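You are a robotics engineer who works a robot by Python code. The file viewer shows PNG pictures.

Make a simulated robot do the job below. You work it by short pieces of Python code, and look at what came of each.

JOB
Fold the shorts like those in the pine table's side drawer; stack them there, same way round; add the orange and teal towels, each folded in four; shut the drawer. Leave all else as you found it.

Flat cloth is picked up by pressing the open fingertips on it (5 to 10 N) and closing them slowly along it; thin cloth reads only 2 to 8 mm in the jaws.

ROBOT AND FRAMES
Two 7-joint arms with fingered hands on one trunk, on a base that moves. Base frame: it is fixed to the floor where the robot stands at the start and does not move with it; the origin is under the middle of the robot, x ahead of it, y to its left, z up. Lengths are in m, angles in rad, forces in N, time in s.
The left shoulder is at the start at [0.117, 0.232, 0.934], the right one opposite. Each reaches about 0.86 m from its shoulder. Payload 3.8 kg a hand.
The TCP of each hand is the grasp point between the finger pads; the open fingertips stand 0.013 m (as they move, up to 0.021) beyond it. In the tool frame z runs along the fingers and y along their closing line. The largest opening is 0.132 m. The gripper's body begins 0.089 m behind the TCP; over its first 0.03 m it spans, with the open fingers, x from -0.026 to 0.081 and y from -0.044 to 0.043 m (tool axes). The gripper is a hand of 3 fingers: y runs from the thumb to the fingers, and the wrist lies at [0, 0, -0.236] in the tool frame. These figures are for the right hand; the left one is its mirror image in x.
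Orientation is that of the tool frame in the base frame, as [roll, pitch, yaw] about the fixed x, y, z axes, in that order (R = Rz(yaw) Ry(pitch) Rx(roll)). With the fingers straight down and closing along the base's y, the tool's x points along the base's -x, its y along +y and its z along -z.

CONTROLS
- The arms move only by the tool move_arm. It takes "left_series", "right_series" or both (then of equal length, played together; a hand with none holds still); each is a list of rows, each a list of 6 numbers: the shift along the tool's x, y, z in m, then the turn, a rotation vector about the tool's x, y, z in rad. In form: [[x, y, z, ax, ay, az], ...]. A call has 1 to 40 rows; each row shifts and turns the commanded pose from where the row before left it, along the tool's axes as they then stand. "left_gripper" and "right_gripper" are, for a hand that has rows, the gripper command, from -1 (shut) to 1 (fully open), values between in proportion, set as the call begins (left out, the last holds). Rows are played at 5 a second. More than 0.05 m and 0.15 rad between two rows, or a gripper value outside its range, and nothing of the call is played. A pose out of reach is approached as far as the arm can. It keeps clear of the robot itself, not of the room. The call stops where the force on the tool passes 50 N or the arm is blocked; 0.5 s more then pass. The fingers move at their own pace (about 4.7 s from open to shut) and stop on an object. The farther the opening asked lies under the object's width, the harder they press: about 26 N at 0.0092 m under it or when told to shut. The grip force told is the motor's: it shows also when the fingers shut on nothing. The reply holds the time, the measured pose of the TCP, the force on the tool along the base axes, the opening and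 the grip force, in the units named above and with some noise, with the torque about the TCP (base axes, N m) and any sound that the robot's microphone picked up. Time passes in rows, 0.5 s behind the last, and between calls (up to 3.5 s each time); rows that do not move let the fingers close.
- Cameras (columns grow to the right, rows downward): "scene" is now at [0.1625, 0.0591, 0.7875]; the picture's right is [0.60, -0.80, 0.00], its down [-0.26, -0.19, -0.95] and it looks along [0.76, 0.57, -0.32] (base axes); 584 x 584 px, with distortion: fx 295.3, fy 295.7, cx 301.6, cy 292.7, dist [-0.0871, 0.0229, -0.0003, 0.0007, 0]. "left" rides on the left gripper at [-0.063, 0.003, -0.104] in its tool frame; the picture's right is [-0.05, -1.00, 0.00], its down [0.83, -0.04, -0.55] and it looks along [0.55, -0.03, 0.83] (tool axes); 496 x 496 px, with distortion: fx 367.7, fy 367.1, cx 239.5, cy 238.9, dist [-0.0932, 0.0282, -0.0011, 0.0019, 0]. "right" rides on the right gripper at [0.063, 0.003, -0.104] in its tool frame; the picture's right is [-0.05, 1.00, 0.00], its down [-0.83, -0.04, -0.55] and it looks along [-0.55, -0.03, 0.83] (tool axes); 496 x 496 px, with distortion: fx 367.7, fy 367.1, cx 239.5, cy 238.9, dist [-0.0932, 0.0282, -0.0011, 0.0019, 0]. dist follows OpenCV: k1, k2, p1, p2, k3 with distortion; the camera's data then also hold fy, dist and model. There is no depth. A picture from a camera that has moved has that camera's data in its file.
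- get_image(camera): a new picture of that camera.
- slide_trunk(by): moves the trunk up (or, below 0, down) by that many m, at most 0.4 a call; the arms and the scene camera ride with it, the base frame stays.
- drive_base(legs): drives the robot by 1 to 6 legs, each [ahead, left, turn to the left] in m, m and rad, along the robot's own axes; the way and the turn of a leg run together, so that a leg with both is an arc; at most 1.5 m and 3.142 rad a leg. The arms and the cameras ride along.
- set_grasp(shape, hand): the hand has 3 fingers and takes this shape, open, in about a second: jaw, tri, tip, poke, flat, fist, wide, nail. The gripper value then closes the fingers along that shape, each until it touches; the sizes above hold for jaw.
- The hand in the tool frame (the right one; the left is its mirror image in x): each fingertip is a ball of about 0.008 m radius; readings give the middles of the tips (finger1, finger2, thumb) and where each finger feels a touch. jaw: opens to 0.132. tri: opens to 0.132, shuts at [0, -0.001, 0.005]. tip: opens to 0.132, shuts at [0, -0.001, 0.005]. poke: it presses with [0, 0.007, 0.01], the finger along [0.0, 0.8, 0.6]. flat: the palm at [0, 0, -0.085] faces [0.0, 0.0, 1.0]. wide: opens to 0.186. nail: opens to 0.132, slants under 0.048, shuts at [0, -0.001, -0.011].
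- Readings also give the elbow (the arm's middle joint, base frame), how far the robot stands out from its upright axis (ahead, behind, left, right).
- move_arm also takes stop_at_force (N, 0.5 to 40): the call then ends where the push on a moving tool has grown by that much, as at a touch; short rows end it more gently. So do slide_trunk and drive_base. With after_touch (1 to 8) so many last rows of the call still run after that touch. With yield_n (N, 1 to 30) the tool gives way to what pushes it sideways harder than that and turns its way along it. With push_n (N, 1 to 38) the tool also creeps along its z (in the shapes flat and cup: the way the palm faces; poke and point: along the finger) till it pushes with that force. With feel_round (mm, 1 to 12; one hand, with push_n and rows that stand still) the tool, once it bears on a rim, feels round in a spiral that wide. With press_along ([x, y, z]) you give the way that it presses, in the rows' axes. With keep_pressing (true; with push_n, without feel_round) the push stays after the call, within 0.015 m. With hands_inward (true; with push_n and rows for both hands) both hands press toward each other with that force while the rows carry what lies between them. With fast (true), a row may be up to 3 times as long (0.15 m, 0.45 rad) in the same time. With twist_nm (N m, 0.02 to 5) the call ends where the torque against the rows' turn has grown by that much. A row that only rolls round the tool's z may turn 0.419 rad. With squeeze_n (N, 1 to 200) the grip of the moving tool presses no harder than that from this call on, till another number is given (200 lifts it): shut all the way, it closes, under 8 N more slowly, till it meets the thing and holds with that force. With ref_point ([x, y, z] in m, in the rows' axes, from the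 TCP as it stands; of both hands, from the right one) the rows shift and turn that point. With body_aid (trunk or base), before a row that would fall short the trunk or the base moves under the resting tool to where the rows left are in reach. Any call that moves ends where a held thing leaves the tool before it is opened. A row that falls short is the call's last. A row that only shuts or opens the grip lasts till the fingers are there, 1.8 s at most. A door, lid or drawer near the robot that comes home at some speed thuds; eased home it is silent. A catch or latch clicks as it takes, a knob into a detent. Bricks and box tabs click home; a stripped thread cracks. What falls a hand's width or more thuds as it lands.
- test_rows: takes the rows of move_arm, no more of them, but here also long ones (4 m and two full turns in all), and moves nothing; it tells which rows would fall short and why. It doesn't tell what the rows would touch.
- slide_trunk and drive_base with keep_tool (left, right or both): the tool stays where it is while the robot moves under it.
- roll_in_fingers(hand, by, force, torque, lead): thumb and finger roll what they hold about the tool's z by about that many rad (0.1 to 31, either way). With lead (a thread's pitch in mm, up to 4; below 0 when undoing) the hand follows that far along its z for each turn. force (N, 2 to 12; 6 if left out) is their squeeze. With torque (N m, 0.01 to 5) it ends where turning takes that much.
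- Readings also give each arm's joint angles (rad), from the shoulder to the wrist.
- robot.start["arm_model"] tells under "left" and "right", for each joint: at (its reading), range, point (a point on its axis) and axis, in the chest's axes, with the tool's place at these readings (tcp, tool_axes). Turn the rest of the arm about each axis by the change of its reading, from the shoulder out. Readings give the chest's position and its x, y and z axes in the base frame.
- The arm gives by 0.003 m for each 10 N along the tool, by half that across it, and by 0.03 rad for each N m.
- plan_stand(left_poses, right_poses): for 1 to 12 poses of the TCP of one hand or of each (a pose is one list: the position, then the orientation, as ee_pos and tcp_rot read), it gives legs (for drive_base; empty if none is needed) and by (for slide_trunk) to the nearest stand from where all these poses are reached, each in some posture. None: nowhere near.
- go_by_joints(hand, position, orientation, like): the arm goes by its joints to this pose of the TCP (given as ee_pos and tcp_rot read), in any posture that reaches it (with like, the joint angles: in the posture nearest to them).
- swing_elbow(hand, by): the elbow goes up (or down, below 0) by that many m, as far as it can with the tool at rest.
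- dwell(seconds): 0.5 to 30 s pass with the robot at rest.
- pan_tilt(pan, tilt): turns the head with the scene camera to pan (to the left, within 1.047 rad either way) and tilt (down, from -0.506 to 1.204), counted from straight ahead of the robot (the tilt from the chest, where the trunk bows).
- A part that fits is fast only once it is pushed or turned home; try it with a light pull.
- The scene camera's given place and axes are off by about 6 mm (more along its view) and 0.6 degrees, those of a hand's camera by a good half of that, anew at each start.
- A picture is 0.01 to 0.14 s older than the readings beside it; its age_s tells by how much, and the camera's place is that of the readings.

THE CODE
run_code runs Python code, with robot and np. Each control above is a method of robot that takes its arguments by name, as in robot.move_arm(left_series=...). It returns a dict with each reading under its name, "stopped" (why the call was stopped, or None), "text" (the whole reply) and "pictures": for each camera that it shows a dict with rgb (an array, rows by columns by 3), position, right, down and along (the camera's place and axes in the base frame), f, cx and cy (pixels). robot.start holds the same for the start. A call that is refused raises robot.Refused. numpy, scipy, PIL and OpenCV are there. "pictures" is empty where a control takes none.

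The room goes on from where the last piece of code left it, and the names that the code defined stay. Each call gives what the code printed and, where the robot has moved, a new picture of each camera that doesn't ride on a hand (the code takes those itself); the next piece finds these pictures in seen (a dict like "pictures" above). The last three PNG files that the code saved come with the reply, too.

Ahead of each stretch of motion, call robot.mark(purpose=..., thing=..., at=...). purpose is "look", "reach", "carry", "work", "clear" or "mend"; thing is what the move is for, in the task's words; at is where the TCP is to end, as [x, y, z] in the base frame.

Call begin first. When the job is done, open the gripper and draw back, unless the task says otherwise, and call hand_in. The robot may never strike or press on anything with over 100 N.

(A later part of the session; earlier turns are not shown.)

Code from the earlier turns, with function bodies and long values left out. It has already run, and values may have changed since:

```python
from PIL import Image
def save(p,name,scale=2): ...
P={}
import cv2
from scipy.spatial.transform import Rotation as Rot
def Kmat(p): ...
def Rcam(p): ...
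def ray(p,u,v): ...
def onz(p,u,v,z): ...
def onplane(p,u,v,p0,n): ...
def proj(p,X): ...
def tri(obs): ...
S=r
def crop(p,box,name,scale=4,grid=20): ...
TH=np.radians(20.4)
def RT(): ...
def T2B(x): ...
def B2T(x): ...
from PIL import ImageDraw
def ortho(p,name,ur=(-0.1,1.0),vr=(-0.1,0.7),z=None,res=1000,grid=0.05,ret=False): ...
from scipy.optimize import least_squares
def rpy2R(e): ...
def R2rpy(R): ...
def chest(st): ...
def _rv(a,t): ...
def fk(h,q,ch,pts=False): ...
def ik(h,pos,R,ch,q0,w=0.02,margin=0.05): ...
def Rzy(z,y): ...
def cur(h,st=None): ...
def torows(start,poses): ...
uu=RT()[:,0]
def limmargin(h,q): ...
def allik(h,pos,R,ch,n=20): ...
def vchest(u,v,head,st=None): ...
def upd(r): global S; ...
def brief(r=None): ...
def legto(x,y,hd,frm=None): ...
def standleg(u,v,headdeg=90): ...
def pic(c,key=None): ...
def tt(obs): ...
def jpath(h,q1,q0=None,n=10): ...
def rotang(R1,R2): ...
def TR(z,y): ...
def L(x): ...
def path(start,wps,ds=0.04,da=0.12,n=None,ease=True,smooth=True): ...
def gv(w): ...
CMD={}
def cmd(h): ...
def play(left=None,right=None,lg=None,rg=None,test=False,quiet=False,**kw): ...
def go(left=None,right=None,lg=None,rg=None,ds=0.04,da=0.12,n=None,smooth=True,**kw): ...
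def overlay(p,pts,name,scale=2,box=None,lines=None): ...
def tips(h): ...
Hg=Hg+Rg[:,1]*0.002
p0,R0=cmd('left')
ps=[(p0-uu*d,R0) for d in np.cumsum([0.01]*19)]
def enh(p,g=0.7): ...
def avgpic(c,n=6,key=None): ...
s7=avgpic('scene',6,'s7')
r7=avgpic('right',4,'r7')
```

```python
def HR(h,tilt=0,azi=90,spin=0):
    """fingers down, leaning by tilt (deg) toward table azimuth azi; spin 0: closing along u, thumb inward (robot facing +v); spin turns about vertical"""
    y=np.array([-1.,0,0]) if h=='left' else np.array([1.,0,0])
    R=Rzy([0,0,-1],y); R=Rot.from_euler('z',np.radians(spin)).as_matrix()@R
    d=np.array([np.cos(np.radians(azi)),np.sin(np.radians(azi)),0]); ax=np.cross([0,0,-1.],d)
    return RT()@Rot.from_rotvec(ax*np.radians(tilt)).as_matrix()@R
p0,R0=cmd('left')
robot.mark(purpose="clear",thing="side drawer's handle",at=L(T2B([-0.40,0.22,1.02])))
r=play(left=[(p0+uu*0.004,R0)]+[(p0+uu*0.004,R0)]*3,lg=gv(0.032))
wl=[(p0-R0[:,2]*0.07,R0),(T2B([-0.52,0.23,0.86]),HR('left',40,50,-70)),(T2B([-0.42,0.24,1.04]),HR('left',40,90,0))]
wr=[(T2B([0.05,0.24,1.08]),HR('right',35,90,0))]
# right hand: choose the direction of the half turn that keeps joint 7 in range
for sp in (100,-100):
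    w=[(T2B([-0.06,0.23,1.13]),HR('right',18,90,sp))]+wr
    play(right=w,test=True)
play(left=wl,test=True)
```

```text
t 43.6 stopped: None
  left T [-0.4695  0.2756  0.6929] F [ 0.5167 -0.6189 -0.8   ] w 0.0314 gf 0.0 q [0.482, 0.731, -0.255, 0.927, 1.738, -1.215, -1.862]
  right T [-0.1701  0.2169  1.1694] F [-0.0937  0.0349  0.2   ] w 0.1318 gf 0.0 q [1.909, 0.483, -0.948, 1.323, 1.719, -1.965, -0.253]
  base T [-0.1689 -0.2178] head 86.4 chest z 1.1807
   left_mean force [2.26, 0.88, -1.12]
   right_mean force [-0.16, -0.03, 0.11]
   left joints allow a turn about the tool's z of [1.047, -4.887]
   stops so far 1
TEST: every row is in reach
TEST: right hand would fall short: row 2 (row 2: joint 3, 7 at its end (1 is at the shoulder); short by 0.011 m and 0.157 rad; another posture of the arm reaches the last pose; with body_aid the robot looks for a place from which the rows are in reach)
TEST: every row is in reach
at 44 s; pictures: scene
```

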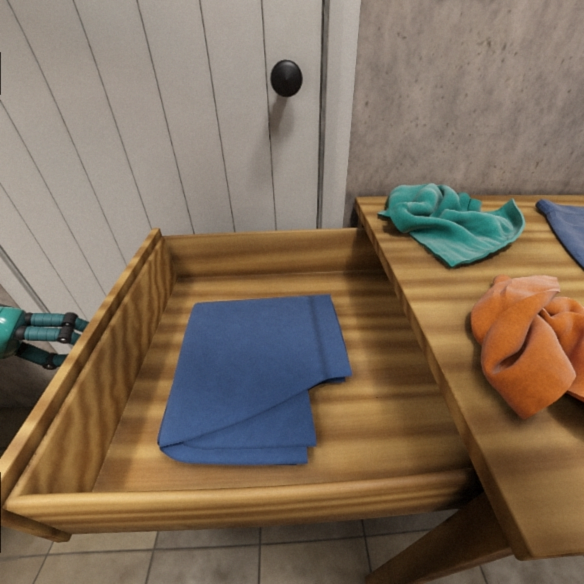

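```python
wr=[(T2B([-0.04,0.25,1.14]),HR('right',18,90,100)),(T2B([0.14,0.27,1.12]),HR('right',35,90,0))]
play(left=wl,right=wr+wr[-1:],test=True)
r=go(left=wl,right=wr,lg=gv(0.06),da=0.14)
save(avgpic('right',3,'r8'),'a.png');save(avgpic('left',3,'l8'),'b.png')
ortho(P['r8'],'o1.png',ur=(-0.1,0.5),vr=(0,0.62),z=0.80,res=1700)
```

```text
TEST: every row is in reach
t 48.8 stopped: None
  left T [-0.4259  0.2379  1.0409] F [-0.1069  0.5732 -0.9   ] w 0.0595 gf 0.1 q [0.702, 1.133, -0.211, 2.417, 0.909, -1.759, 2.621]
  right T [0.1404 0.2702 1.1198] F [-0.072   0.6669 -0.3   ] w 0.1318 gf 0.1 q [1.587, 1.515, -1.096, 2.065, 1.407, -1.288, 2.506]
  base T [-0.1688 -0.2178] head 86.4 chest z 1.1802
   left joints allow a turn about the tool's z of [5.934, -0.524]
   right joints allow a turn about the tool's z of [0.524, -5.411]
   stops so far 1
at 49 s; pictures: scene, a.png, b.png, o1.png
```

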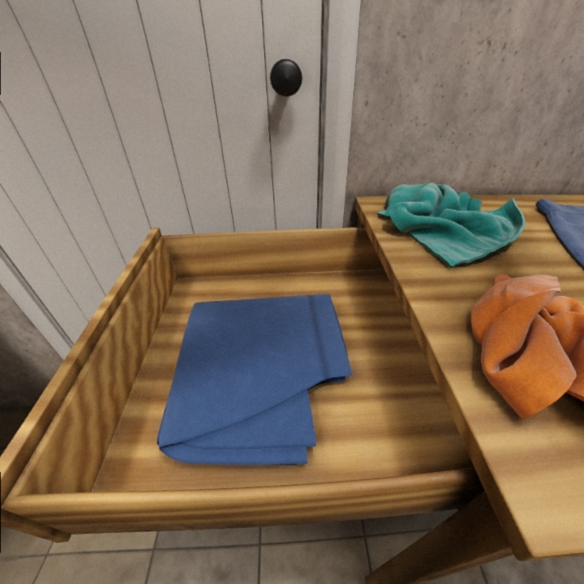

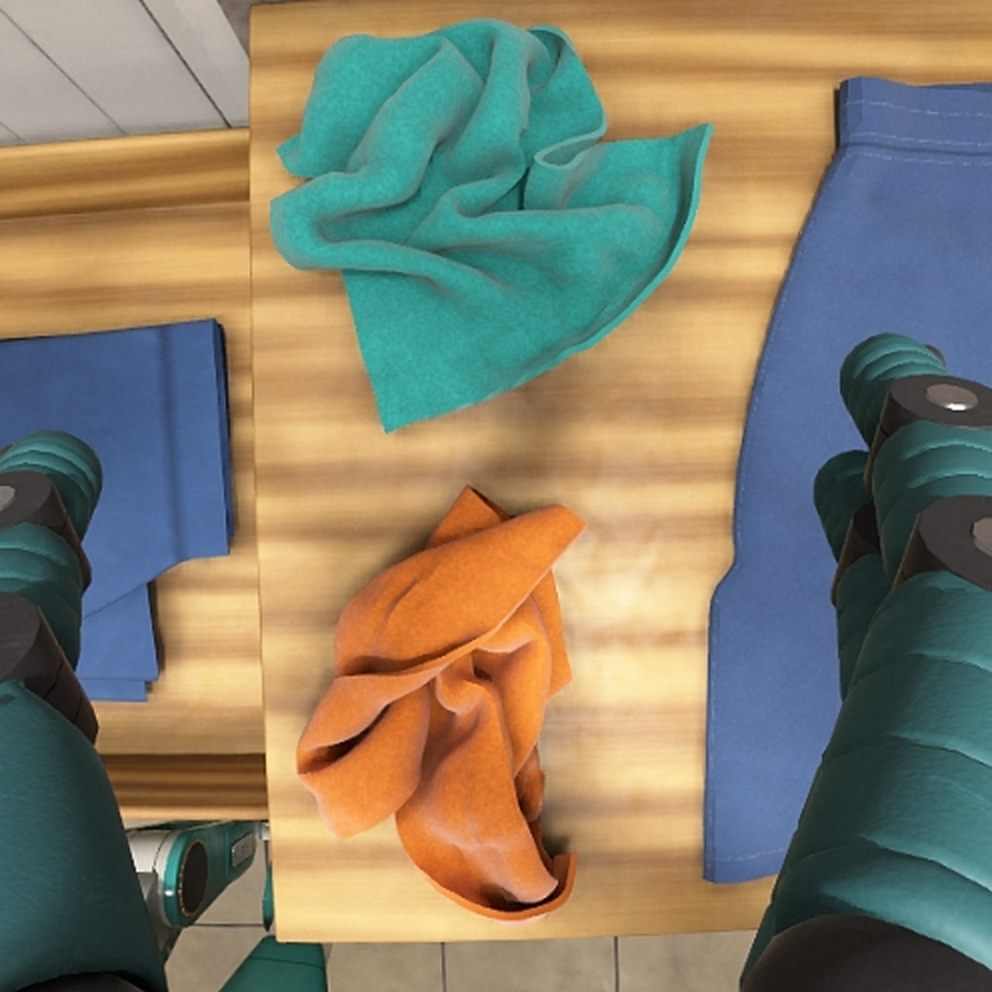

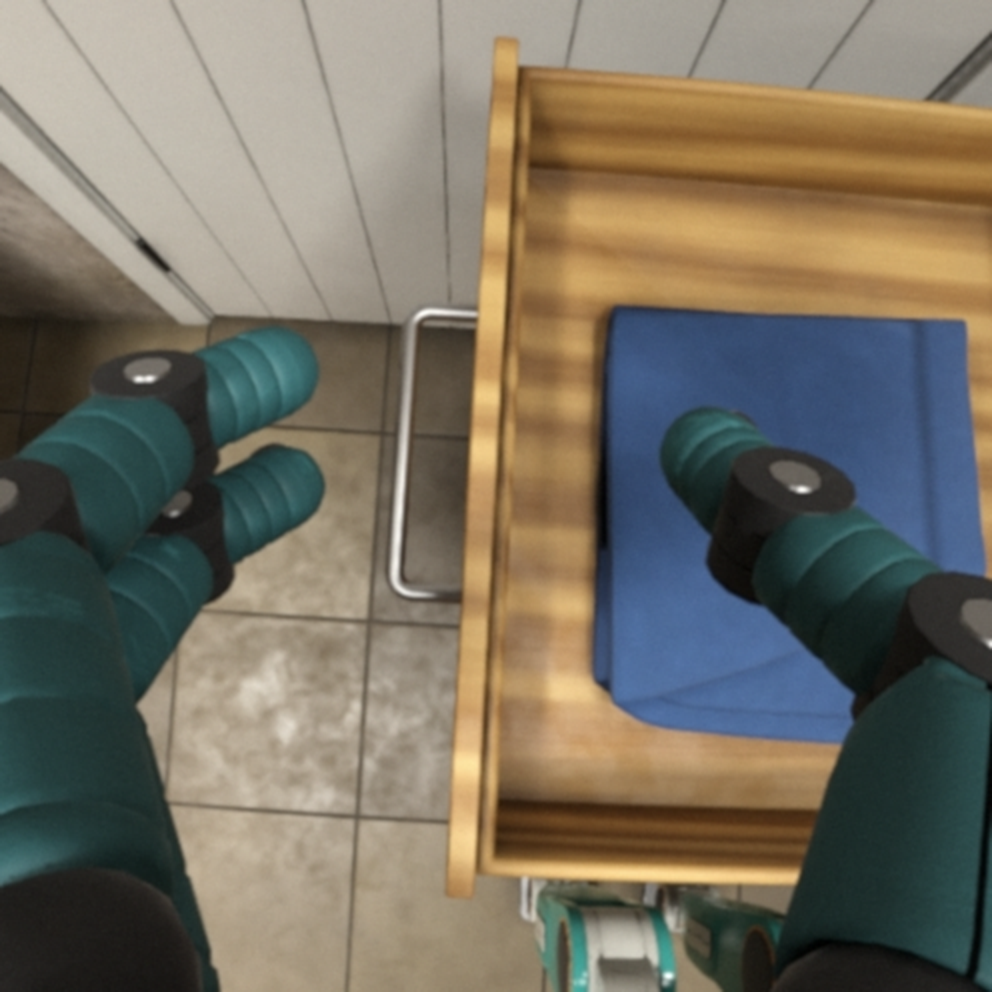

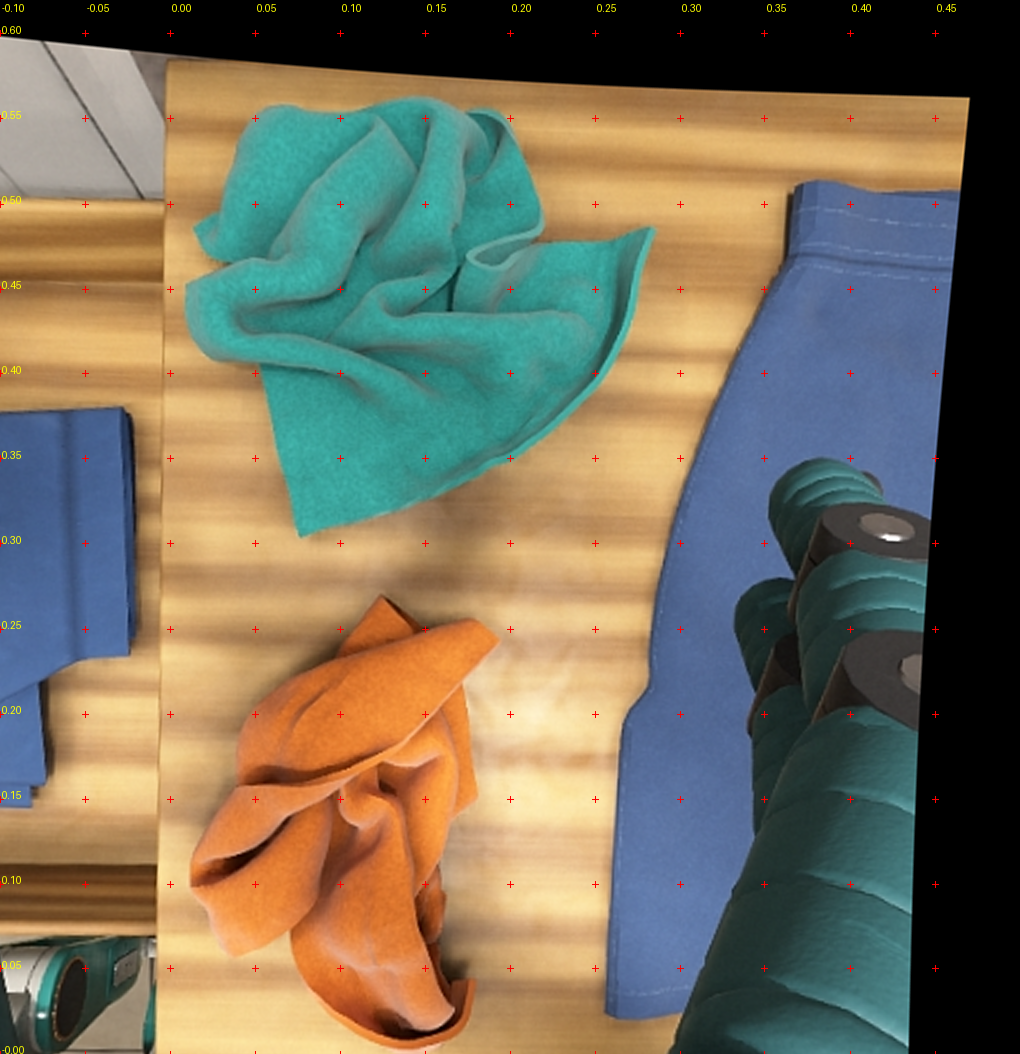

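```python
def chestat(u,v,headdeg,cz=1.18):
    t=(1.1802-cz)/(1.1802-0.9238); pit=np.radians(8.2+t*29.0); x=-0.0126+t*0.083
    Rn=Rot.from_euler('z',TH+np.radians(headdeg)).as_matrix()
    return T2B([u,v,0])+Rn@np.array([x,0,cz]),Rn@Rot.from_euler('y',pit).as_matrix()
def wristreach(h,pos,R,ch):
    c,Rc=ch; sh=c+Rc@np.array([0.04,0.232 if h=='left' else -0.232,0.025]); w=pos-R[:,2]*0.236
    return np.linalg.norm(w-sh)
for cz in (1.18,1.08):
  for st in [(0.64,-0.19,90),(0.64,-0.2,70),(0.55,-0.2,65),(0.40,-0.19,90),(0.40,-0.2,70)]:
    ch=chestat(*st,cz); out=[]
    for h,pt,tl,az in [('left',(0.76,0.49),30,65),('left',(0.39,0.49),30,90),('right',(0.88,0.06),0,0),('right',(0.28,0.05),30,180)]:
        out.append(round(wristreach(h,T2B([*pt,0.795]),HR(h,tl,az),ch),3))
    print(cz,st,out)
q=np.array([1.57,0,0,0.035,0,0,0]);pp=fk('left',q,chest(S),True)[2];print(np.linalg.norm(pp[5]-pp[1]),np.linalg.norm(pp[3]-pp[1]),np.linalg.norm(pp[5]-pp[3]))
```

```text
1.18 (0.64, -0.19, 90) [np.float64(0.652), np.float64(0.568), np.float64(0.276), np.float64(0.555)]
1.18 (0.64, -0.2, 70) [np.float64(0.585), np.float64(0.507), np.float64(0.353), np.float64(0.593)]
1.18 (0.55, -0.2, 65) [np.float64(0.614), np.float64(0.49), np.float64(0.386), np.float64(0.532)]
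1.18 (0.4, -0.19, 90) [np.float64(0.792), np.float64(0.61), np.float64(0.371), np.float64(0.372)]
1.18 (0.4, -0.2, 70) [np.float64(0.73), np.float64(0.542), np.float64(0.434), np.float64(0.428)]
1.08 (0.64, -0.19, 90) [np.float64(0.597), np.float64(0.505), np.float64(0.194), np.float64(0.513)]
1.08 (0.64, -0.2, 70) [np.float64(0.523), np.float64(0.444), np.float64(0.284), np.float64(0.559)]
1.08 (0.55, -0.2, 65) [np.float64(0.554), np.float64(0.425), np.float64(0.318), np.float64(0.494)]
1.08 (0.4, -0.19, 90) [np.float64(0.748), np.float64(0.551), np.float64(0.314), np.float64(0.305)]
1.08 (0.4, -0.2, 70) [np.float64(0.678), np.float64(0.478), np.float64(0.371), np.float64(0.372)]
0.6209436712135403 0.32372979877180147 0.29909836650108557
at 49 s; pictures: none, as the robot has not moved
```

```python
def walk(stands,**kw):
    frm=list(S['robot x, y, heading']);legs=[]
    for u,v,hd in stands:
        b=T2B([u,v,0]);h=TH+np.radians(hd);legs.append(legto(b[0],b[1],h,frm));frm=[b[0],b[1],h]
    r=upd(robot.drive_base(legs=legs,**kw));CMD.clear();brief(r);return r
robot.mark(purpose="reach",thing="shorts (right edge)",at=L(T2B([0.88,0.08,0.80])))
r=walk([(-0.06,-0.34,87),(0.27,-0.34,88)])
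save(avgpic('right',3,'r9'),'a.png');save(avgpic('scene',3,'s9'),'b.png');avgpic('left',3,'l9')
ortho(P['r9'],'o1.png',ur=(0.2,1.0),vr=(-0.03,0.62),z=0.795,res=1500)
```

```text
t 53.6 stopped: None
  left T [0.0082 0.1077 1.0404] F [-0.1418  0.4795 -0.5   ] w 0.0595 gf 0.1 q [0.707, 1.131, -0.216, 2.414, 0.913, -1.765, 2.618]
  right T [0.5735 0.1459 1.1193] F [0.1394 0.3749 0.1   ] w 0.1318 gf 0.1 q [1.583, 1.517, -1.096, 2.065, 1.412, -1.283, 2.506]
  base T [ 0.2697 -0.3498] head 87.4 chest z 1.1804
   stops so far 1
at 54 s; pictures: scene, a.png, b.png, o1.png
```

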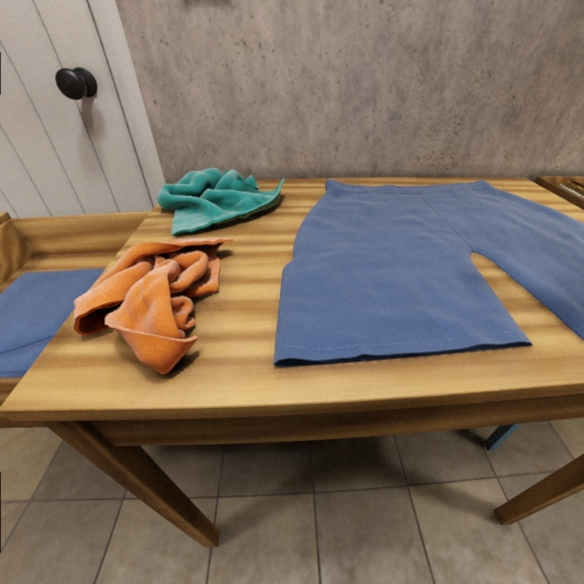

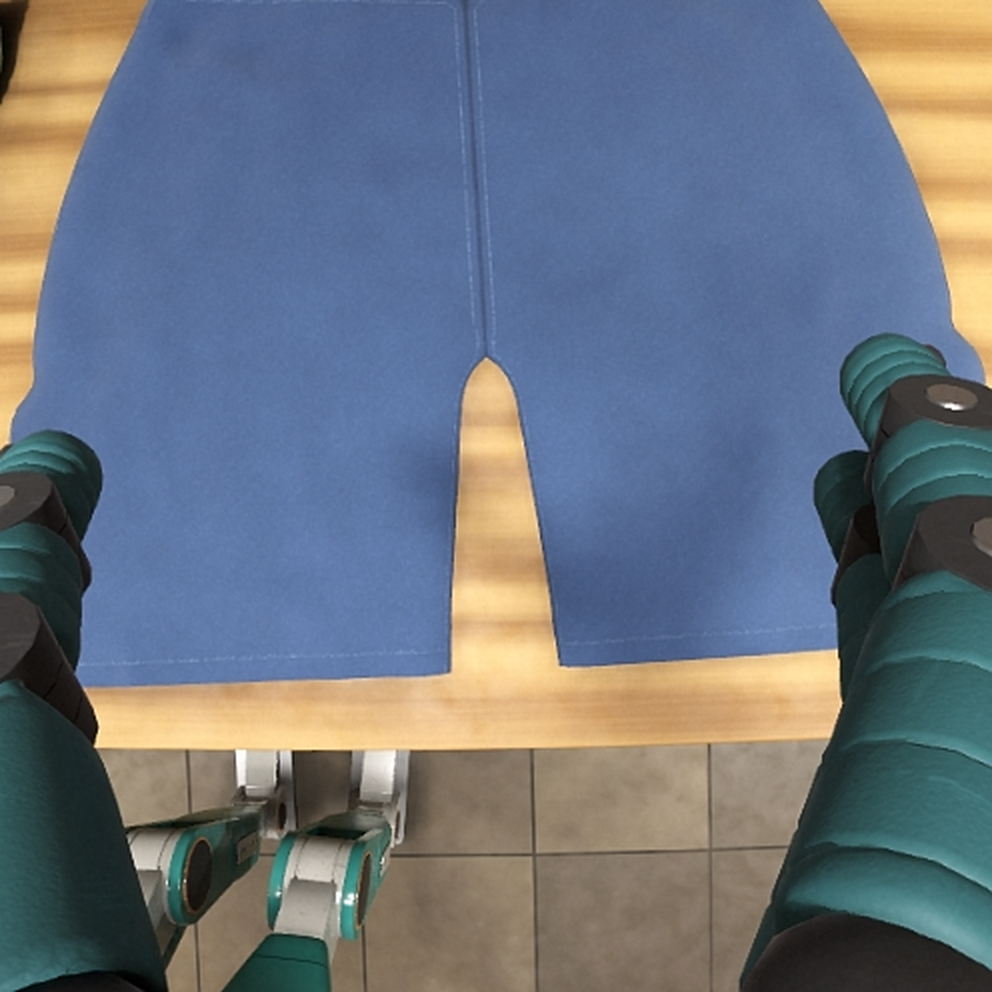

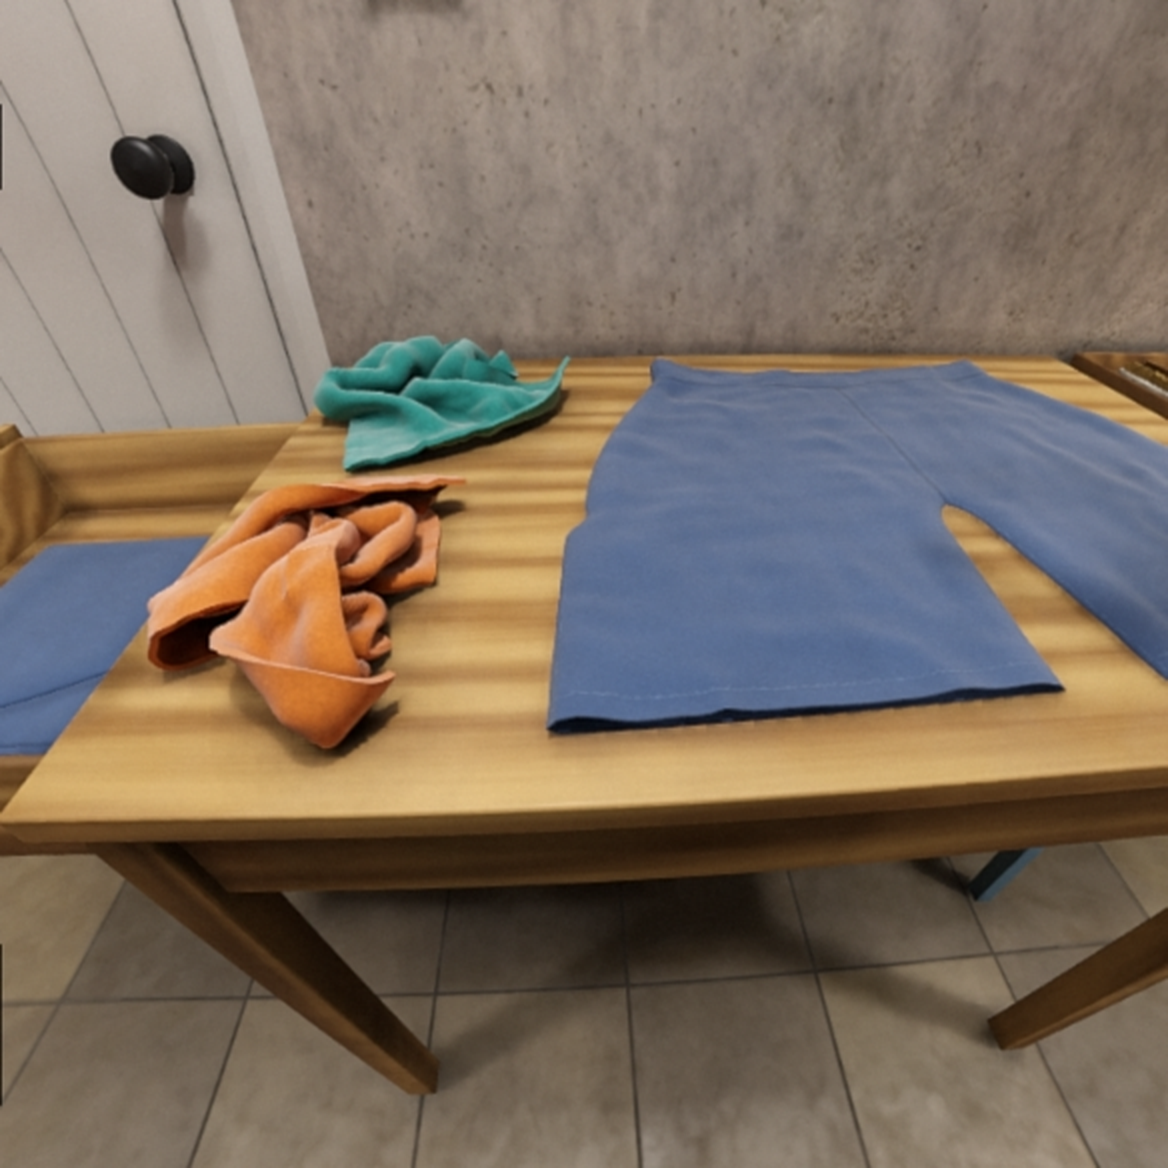

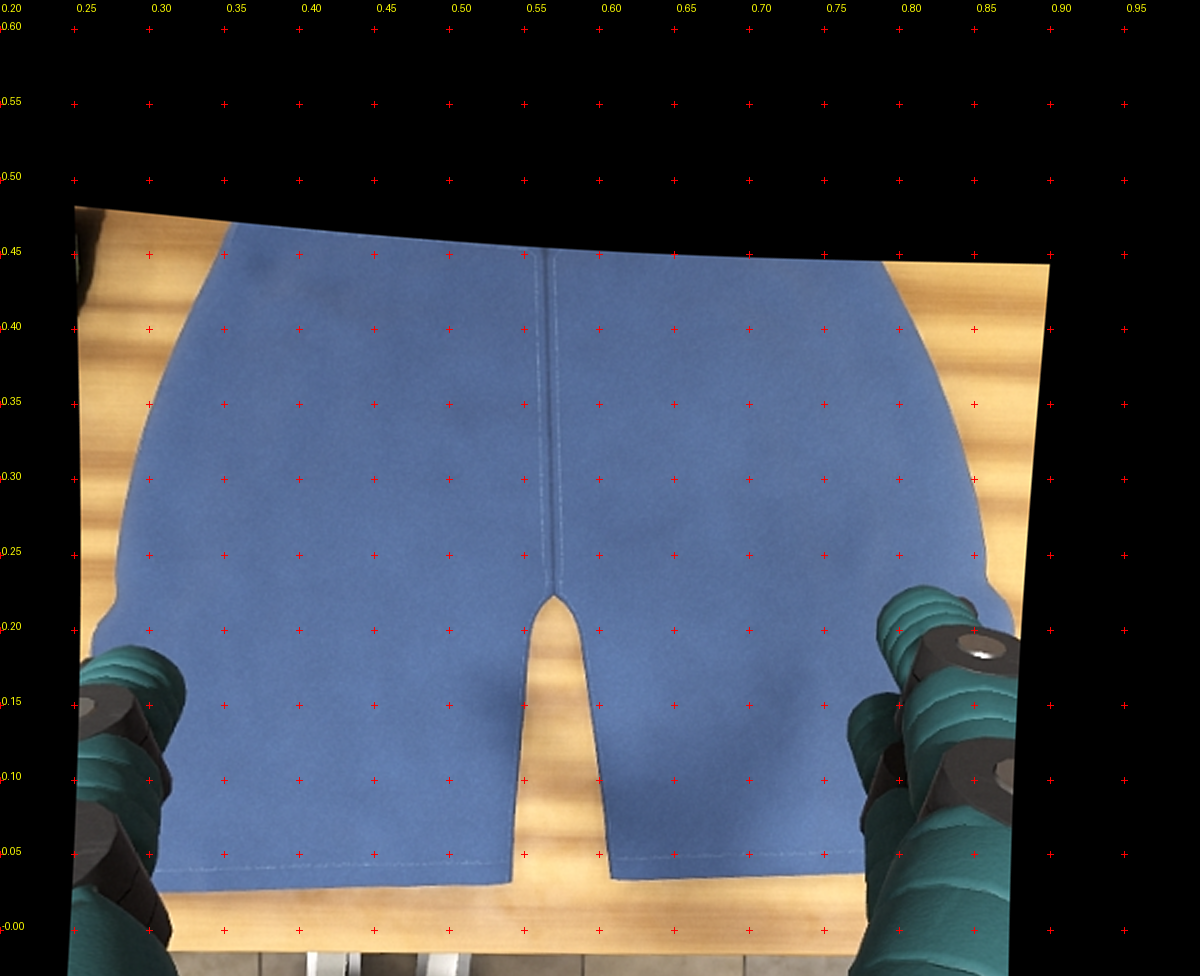

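```python
P['s0']=P['scene0'];P['r0']=P['right0'];P['r1']=P['right1'];P['l0']=P['left0'];P['l1']=P['left1']
OBS={
'A':[('s1',141,343.5),('s2',200,310),('s3',356,196.5),('r3',162,303),('r8',125,2.5),('l1',85,41)],
'B':[('s1',460.5,394.5),('r1',276.5,200),('r0',304,340),('r8',138,471),('s2',436,412)],
'C':[('s1',282,338),('s2',303,325),('s3',452,266),('r3',58,160.5),('r8',193,216),('s9',172.5,235)],
'D':[('r9',243,178),('s9',471.5,252)],
'E':[('r9',225,336),('s9',532,345)],
'F':[('r8',353,441),('s9',274,365),('r1',347.5,316)],
'G':[('s7',329.5,294.5),('r7',193.5,179.5),('r8',108,159.5),('l8',482,160)],
'H':[('s7',351,375),('r7',167.5,67.5),('r8',114.5,277)],
'I':[('s7',194,303),('r7',342.5,159),('l8',306,154)],
'J':[('s7',177,277),('r7',372.5,208),('l8',265,84)],
'K':[('s3',513,198),('r8',356,62),('s9',284,178),('s1',248,288)],
'M':[('s3',378,213.5),('r3',135,261),('r8',138.5,76)],
}
def sheet(OBS,name,w=14,sc=5):
    n=max(len(v) for v in OBS.values()); im=Image.new('RGB',(n*(2*w+1)*sc+n*4,len(OBS)*((2*w+1)*sc+4)))
    for i,(k,v) in enumerate(OBS.items()):
        for j,(key,u,vv_) in enumerate(v):
            M=np.array([[sc,0,(w+.5-u)*sc-.5],[0,sc,(w+.5-vv_)*sc-.5]]);c=cv2.warpAffine(P[key]['rgb'],M,((2*w+1)*sc,)*2,flags=cv2.INTER_CUBIC)
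            c=Image.fromarray(c);d=ImageDraw.Draw(c);m=(w+.5)*sc-.5;d.ellipse([m-2,m-2,m+2,m+2],outline='red');d.text((2,2),k+' '+key,fill='yellow')
            im.paste(c,(j*((2*w+1)*sc+4),i*((2*w+1)*sc+4)))
    im.save(name)
sheet(OBS,'a.png',w=10,sc=5)
crop(P['l9'],(0,0,496,496),'b.png',2,grid=40)
```

```text
at 54 s; pictures: a.png, b.png
```

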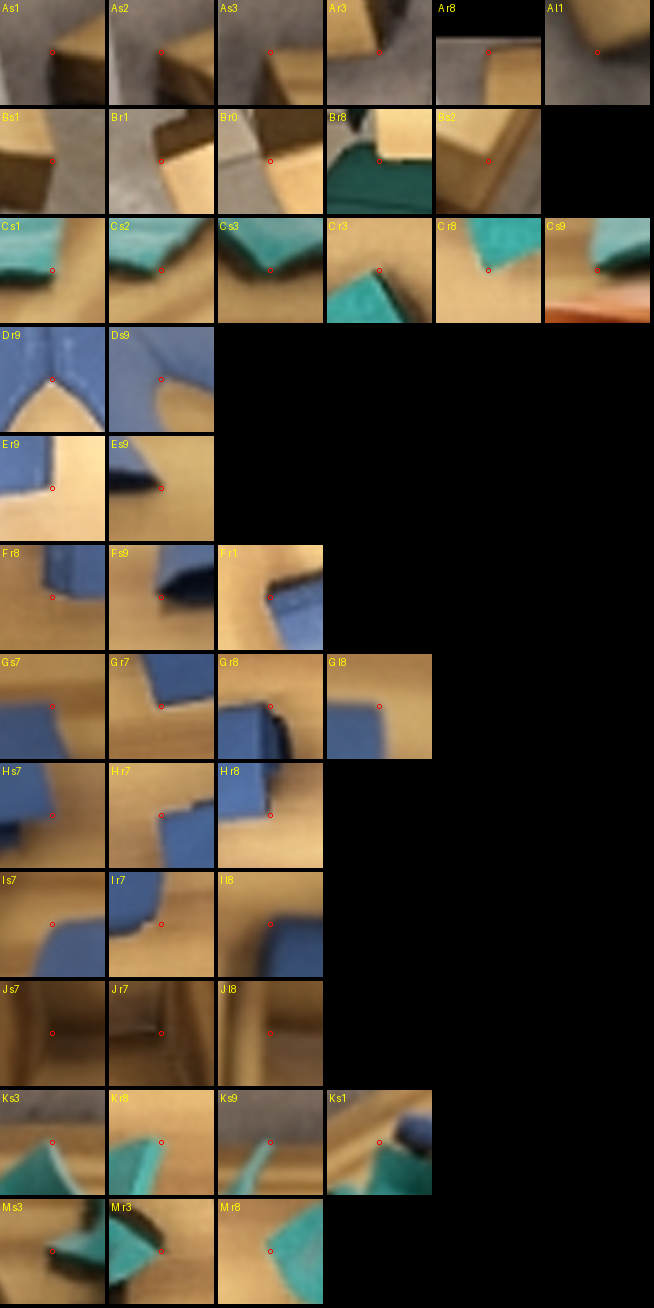

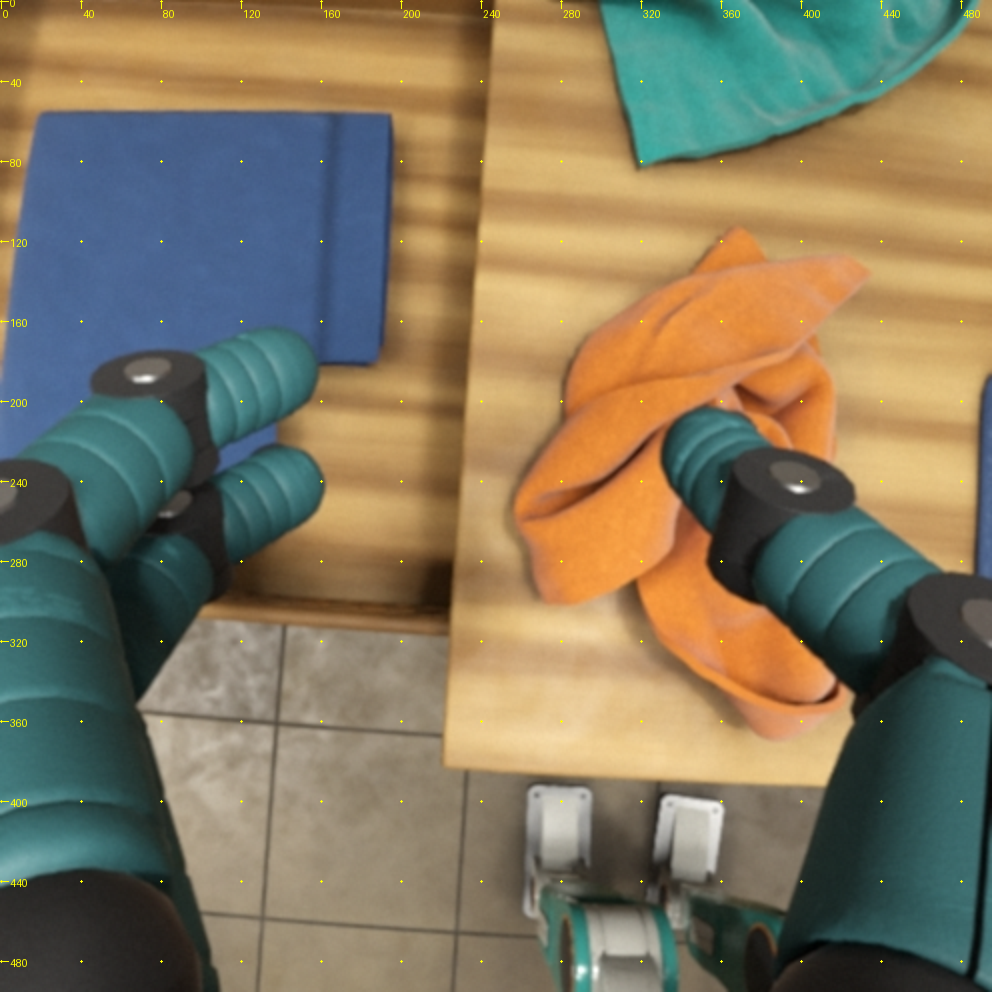

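```python
OBS['B']=[('s1',460.5,394.5),('r1',276.5,200),('r0',303.5,340),('r8',137.5,470.5),('s2',435.5,412.5),('l9',221,382.5)]
OBS['A']=[('s1',141,343.5),('s2',200,310),('s3',355.5,196.5),('r3',162,303),('r8',125,2)]
OBS['C']=[('s1',282,338),('s2',302.5,325),('s3',452,266),('r3',57.5,160.5),('r8',192.5,216),('s9',172.5,235),('l9',318,82.5)]
OBS['F']=[('r8',351.5,440),('s9',273.5,364.5),('r1',347,316)]
OBS['G']=[('s7',329.5,294),('r7',193,179.5),('r8',107,159),('l8',482,159.5),('l9',194,56.5)]
OBS['H']=[('s7',351,375),('r7',167,67.5),('r8',114,277),('l9',188,181)]
OBS['I']=[('s7',194,303),('r7',341,158),('l8',306.5,153),('l9',19,55.5)]
OBS['K']=[('s3',512.5,198.5),('r8',355.5,61.5),('s9',284,177.5),('s1',248,288.5)]
OBS['M']=[('s3',377.5,213),('r3',135,260.5),('r8',138,76)]
OBS['N']=[('r8',292.5,262),('l9',434.5,134.5),('s9',233,240.5)]
CAL={c:np.zeros(6) for c in 'srl'}
def adj(p,x):
    q=dict(p);R=Rcam(p);q['position']=np.array(p['position'])+R@x[3:];R=R@Rot.from_rotvec(x[:3]).as_matrix();q['right'],q['down'],q['along']=R.T;return q
def ba(OBS,zprior={}):
    keys=sorted({o[0] for v in OBS.values() for o in v});names=list(OBS)
    X0=np.array([tri([(P[k],u,v) for k,u,v in OBS[n]])[0] for n in names])
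    def unpack(x): return {c:x[6*i:6*i+6] for i,c in enumerate('srl')},{k:x[18+6*i:24+6*i] for i,k in enumerate(keys)},x[18+6*len(keys):].reshape(-1,3)
    def f(x):
        C,V,X=unpack(x);res=[]
        Q={k:adj(P[k],C[k[0]]+V[k]) for k in keys}
        for n,Xi in zip(names,X):
            for k,u,v in OBS[n]: res+=list((proj(Q[k],Xi)[0]-[u,v])/0.7)
        for c in 'srl': s_=1 if c=='s' else 0.6; res+=list(C[c][:3]/(0.008*s_))+list(C[c][3:]/(0.005*s_))
        for k in keys: res+=list(V[k][:3]/(0.002 if k[0]=='s' else 0.004))+list(V[k][3:]/0.002)
        for n,zp in zprior.items(): res.append((X[names.index(n)][2]-zp)/0.002)
        return np.array(res)
    s=least_squares(f,np.r_[np.zeros(18+6*len(keys)),X0.ravel()],x_scale=0.01)
    C,V,X=unpack(s.x);print('cost',s.cost)
    for c in C: print(c,C[c])
    for k in V: print('  ',k,V[k])
    for n,Xi in zip(names,X): print(n,B2T(Xi))
    return C,V,X
CAL,V_,X_=ba(OBS)
```

```text
cost 24.561957491678083
s [-0.0013  0.0032  0.0117  0.0062 -0.0049  0.    ]
r [ 0.0032  0.0036 -0.0036  0.0031 -0.0031  0.0009]
l [ 0.005  -0.0058 -0.0006 -0.0014 -0.0015 -0.0025]
   l8 [ 0.0006 -0.0021 -0.0019 -0.0008 -0.0001 -0.0004]
   l9 [ 0.0028 -0.0019  0.0015  0.0002 -0.0005 -0.0007]
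   r0 [ 0.0016  0.0001 -0.0003  0.0002 -0.0012  0.0003]
   r1 [ 0.0005  0.0006  0.0001  0.0001 -0.0005 -0.0004]
   r3 [ 0.0012 -0.0011 -0.0004 -0.0006 -0.0004 -0.0002]
   r7 [ 0.001  -0.0016  0.0008  0.0002  0.      0.0004]
   r8 [-0.0016  0.0046 -0.0019  0.0016  0.0006  0.0007]
   r9 [-0.0004 -0.0001 -0.0008 -0.      0.0002 -0.0004]
   s1 [ 0.      0.0007  0.0006  0.001   0.0005 -0.0003]
   s2 [-0.     -0.0007 -0.0004 -0.0003 -0.0007 -0.0001]
   s3 [-0.0001  0.0004 -0.0002  0.      0.0002  0.    ]
   s7 [0.0002 0.0008 0.0005 0.0013 0.0005 0.0001]
   s9 [-0.0002 -0.001   0.0003 -0.001  -0.0012  0.0003]
A [0.005  0.5877 0.7965]
B [ 0.0003 -0.0072  0.7951]
C [0.0853 0.3057 0.8059]
D [0.5738 0.2266 0.8003]
E [0.5469 0.0373 0.8012]
F [0.2635 0.03   0.8054]
G [-0.0683  0.4164  0.6697]
H [-0.0622  0.2276  0.6698]
I [-0.3306  0.4062  0.6713]
J [-0.3938  0.5139  0.6611]
K [0.2794 0.4709 0.8378]
M [0.0234 0.4823 0.8064]
N [0.1998 0.2479 0.8236]
at 54 s; pictures: none, as the robot has not moved
```

```python
ZT=0.796
RAW=dict(P)
def pic(c,key=None):
    p=robot.get_image(camera=c)['pictures'][c]; q=adj(p,CAL[c[0]])
    if key: P[key]=q;RAW[key]=p
    return q
def avgpic(c,n=3,key=None):
    ps=[robot.get_image(camera=c)['pictures'][c] for i in range(n)]; p=dict(ps[-1]); p['rgb']=np.mean([x['rgb'].astype(float) for x in ps],0).round().astype(np.uint8)
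    for k in('position','right','down','along'): p[k]=np.mean([x[k] for x in ps],0)
    q=adj(p,CAL[c[0]])
    if key: P[key]=q;RAW[key]=p
    return q
for k in list(P):
    if k[0] in 'srl': P[k]=adj(RAW[k],CAL[k[0]])
r=walk([(0.48,-0.31,83),(0.62,-0.20,74)])
save(avgpic('right',3,'r10'),'a.png',1);save(avgpic('scene',3,'s10'),'b.png');avgpic('left',3,'l10')
ortho(P['l10'],'o1.png',ur=(0.2,1.0),vr=(-0.03,0.62),z=0.803,res=1500)
```

```text
t 58.0 stopped: None
  left T [0.4771 0.2991 1.0409] F [ 0.1154  0.5972 -0.6   ] w 0.0595 gf 0.1 q [0.707, 1.131, -0.216, 2.414, 0.913, -1.765, 2.618]
  right T [1.0354 0.2045 1.1196] F [ 0.0937 -0.0349  0.    ] w 0.1318 gf 0.1 q [1.583, 1.515, -1.096, 2.065, 1.41, -1.283, 2.506]
  base T [ 0.6215 -0.2036] head 74.0 chest z 1.1803
   stops so far 1
at 58 s; pictures: scene, a.png, b.png, o1.png
```

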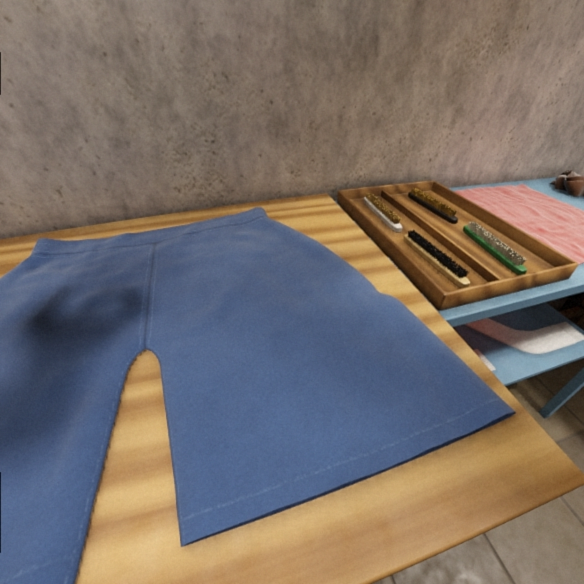

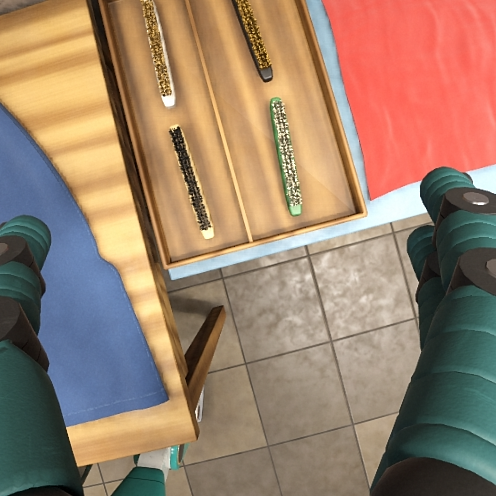

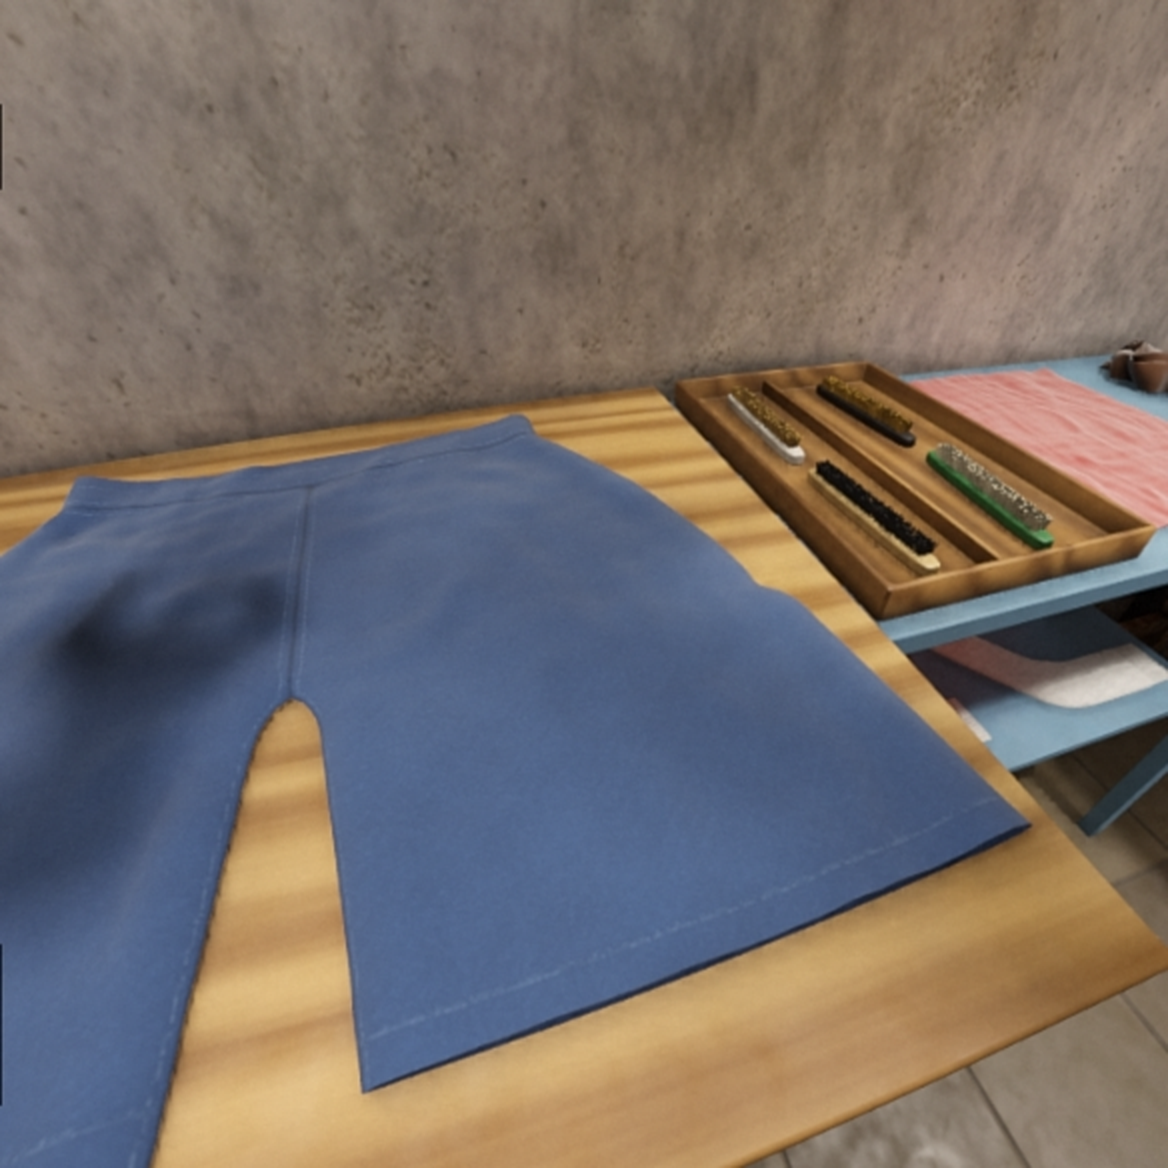

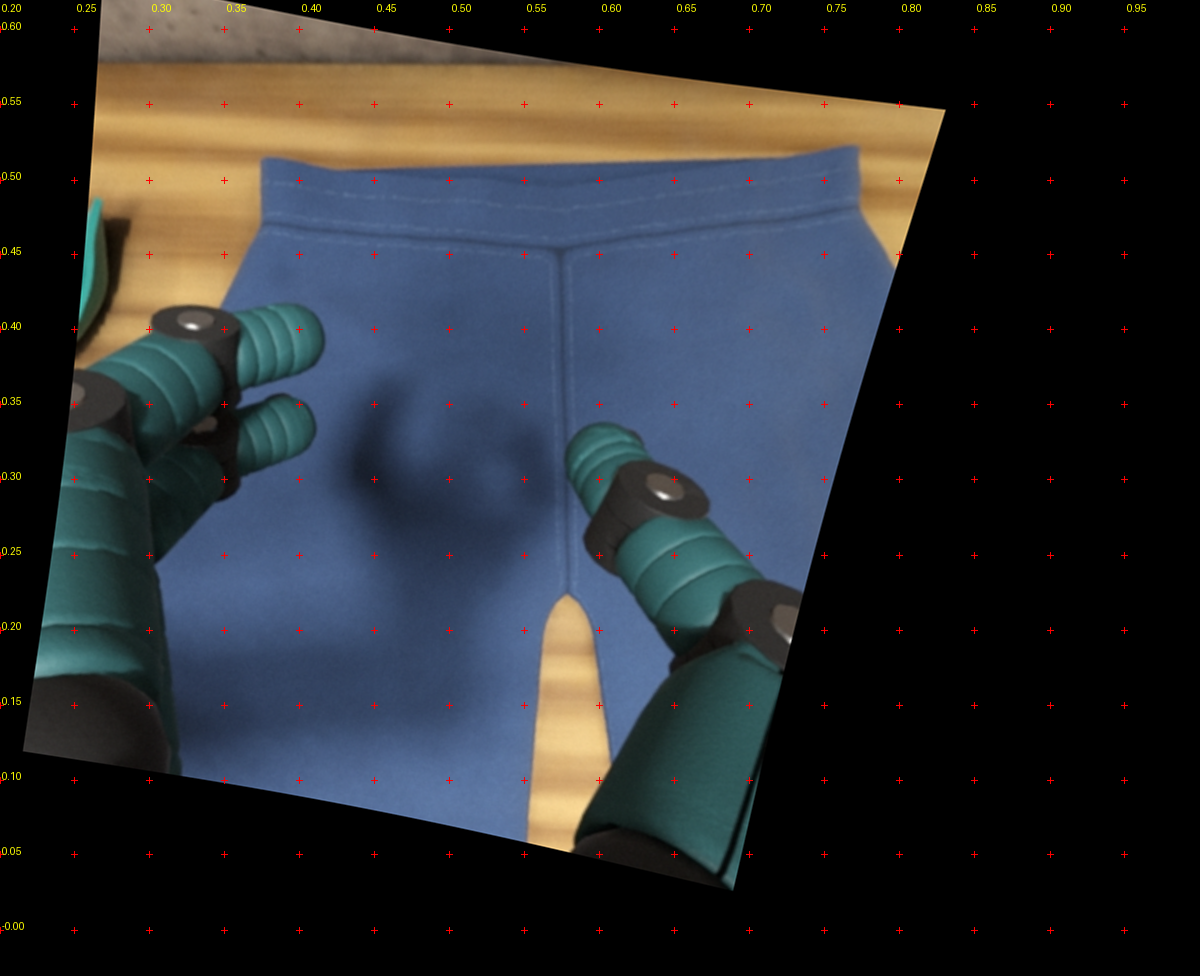

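```python
s10,r10,l10=P['s10'],P['r10'],P['l10']
ortho(s10,'o1.png',ur=(0.2,1.0),vr=(-0.03,0.62),z=0.803,res=1500)
ortho(r10,'o2.png',ur=(0.7,1.1),vr=(-0.03,0.62),z=0.803,res=1500)
print('hem R',tt([(s10,515,413),(r10,169,402)]))
print('table corner',B2T(onz(r10,198,440,0.796)))
wR=T2B([0.772,0.52,0.803]);print(proj(l10,wR),proj(s10,wR),proj(P['s9'],wR))
crop(l10,(0,0,496,200),'a.png',3)
```

```text
hem R (array([0.8984, 0.0463, 0.8061]), [0.0, 0.0])
table corner [ 0.9169 -0.0121  0.796 ]
[[456.0407  25.5345]] [[265.6151 210.5638]] [[487.0749 183.621 ]]
at 58 s; pictures: o1.png, o2.png, a.png
```

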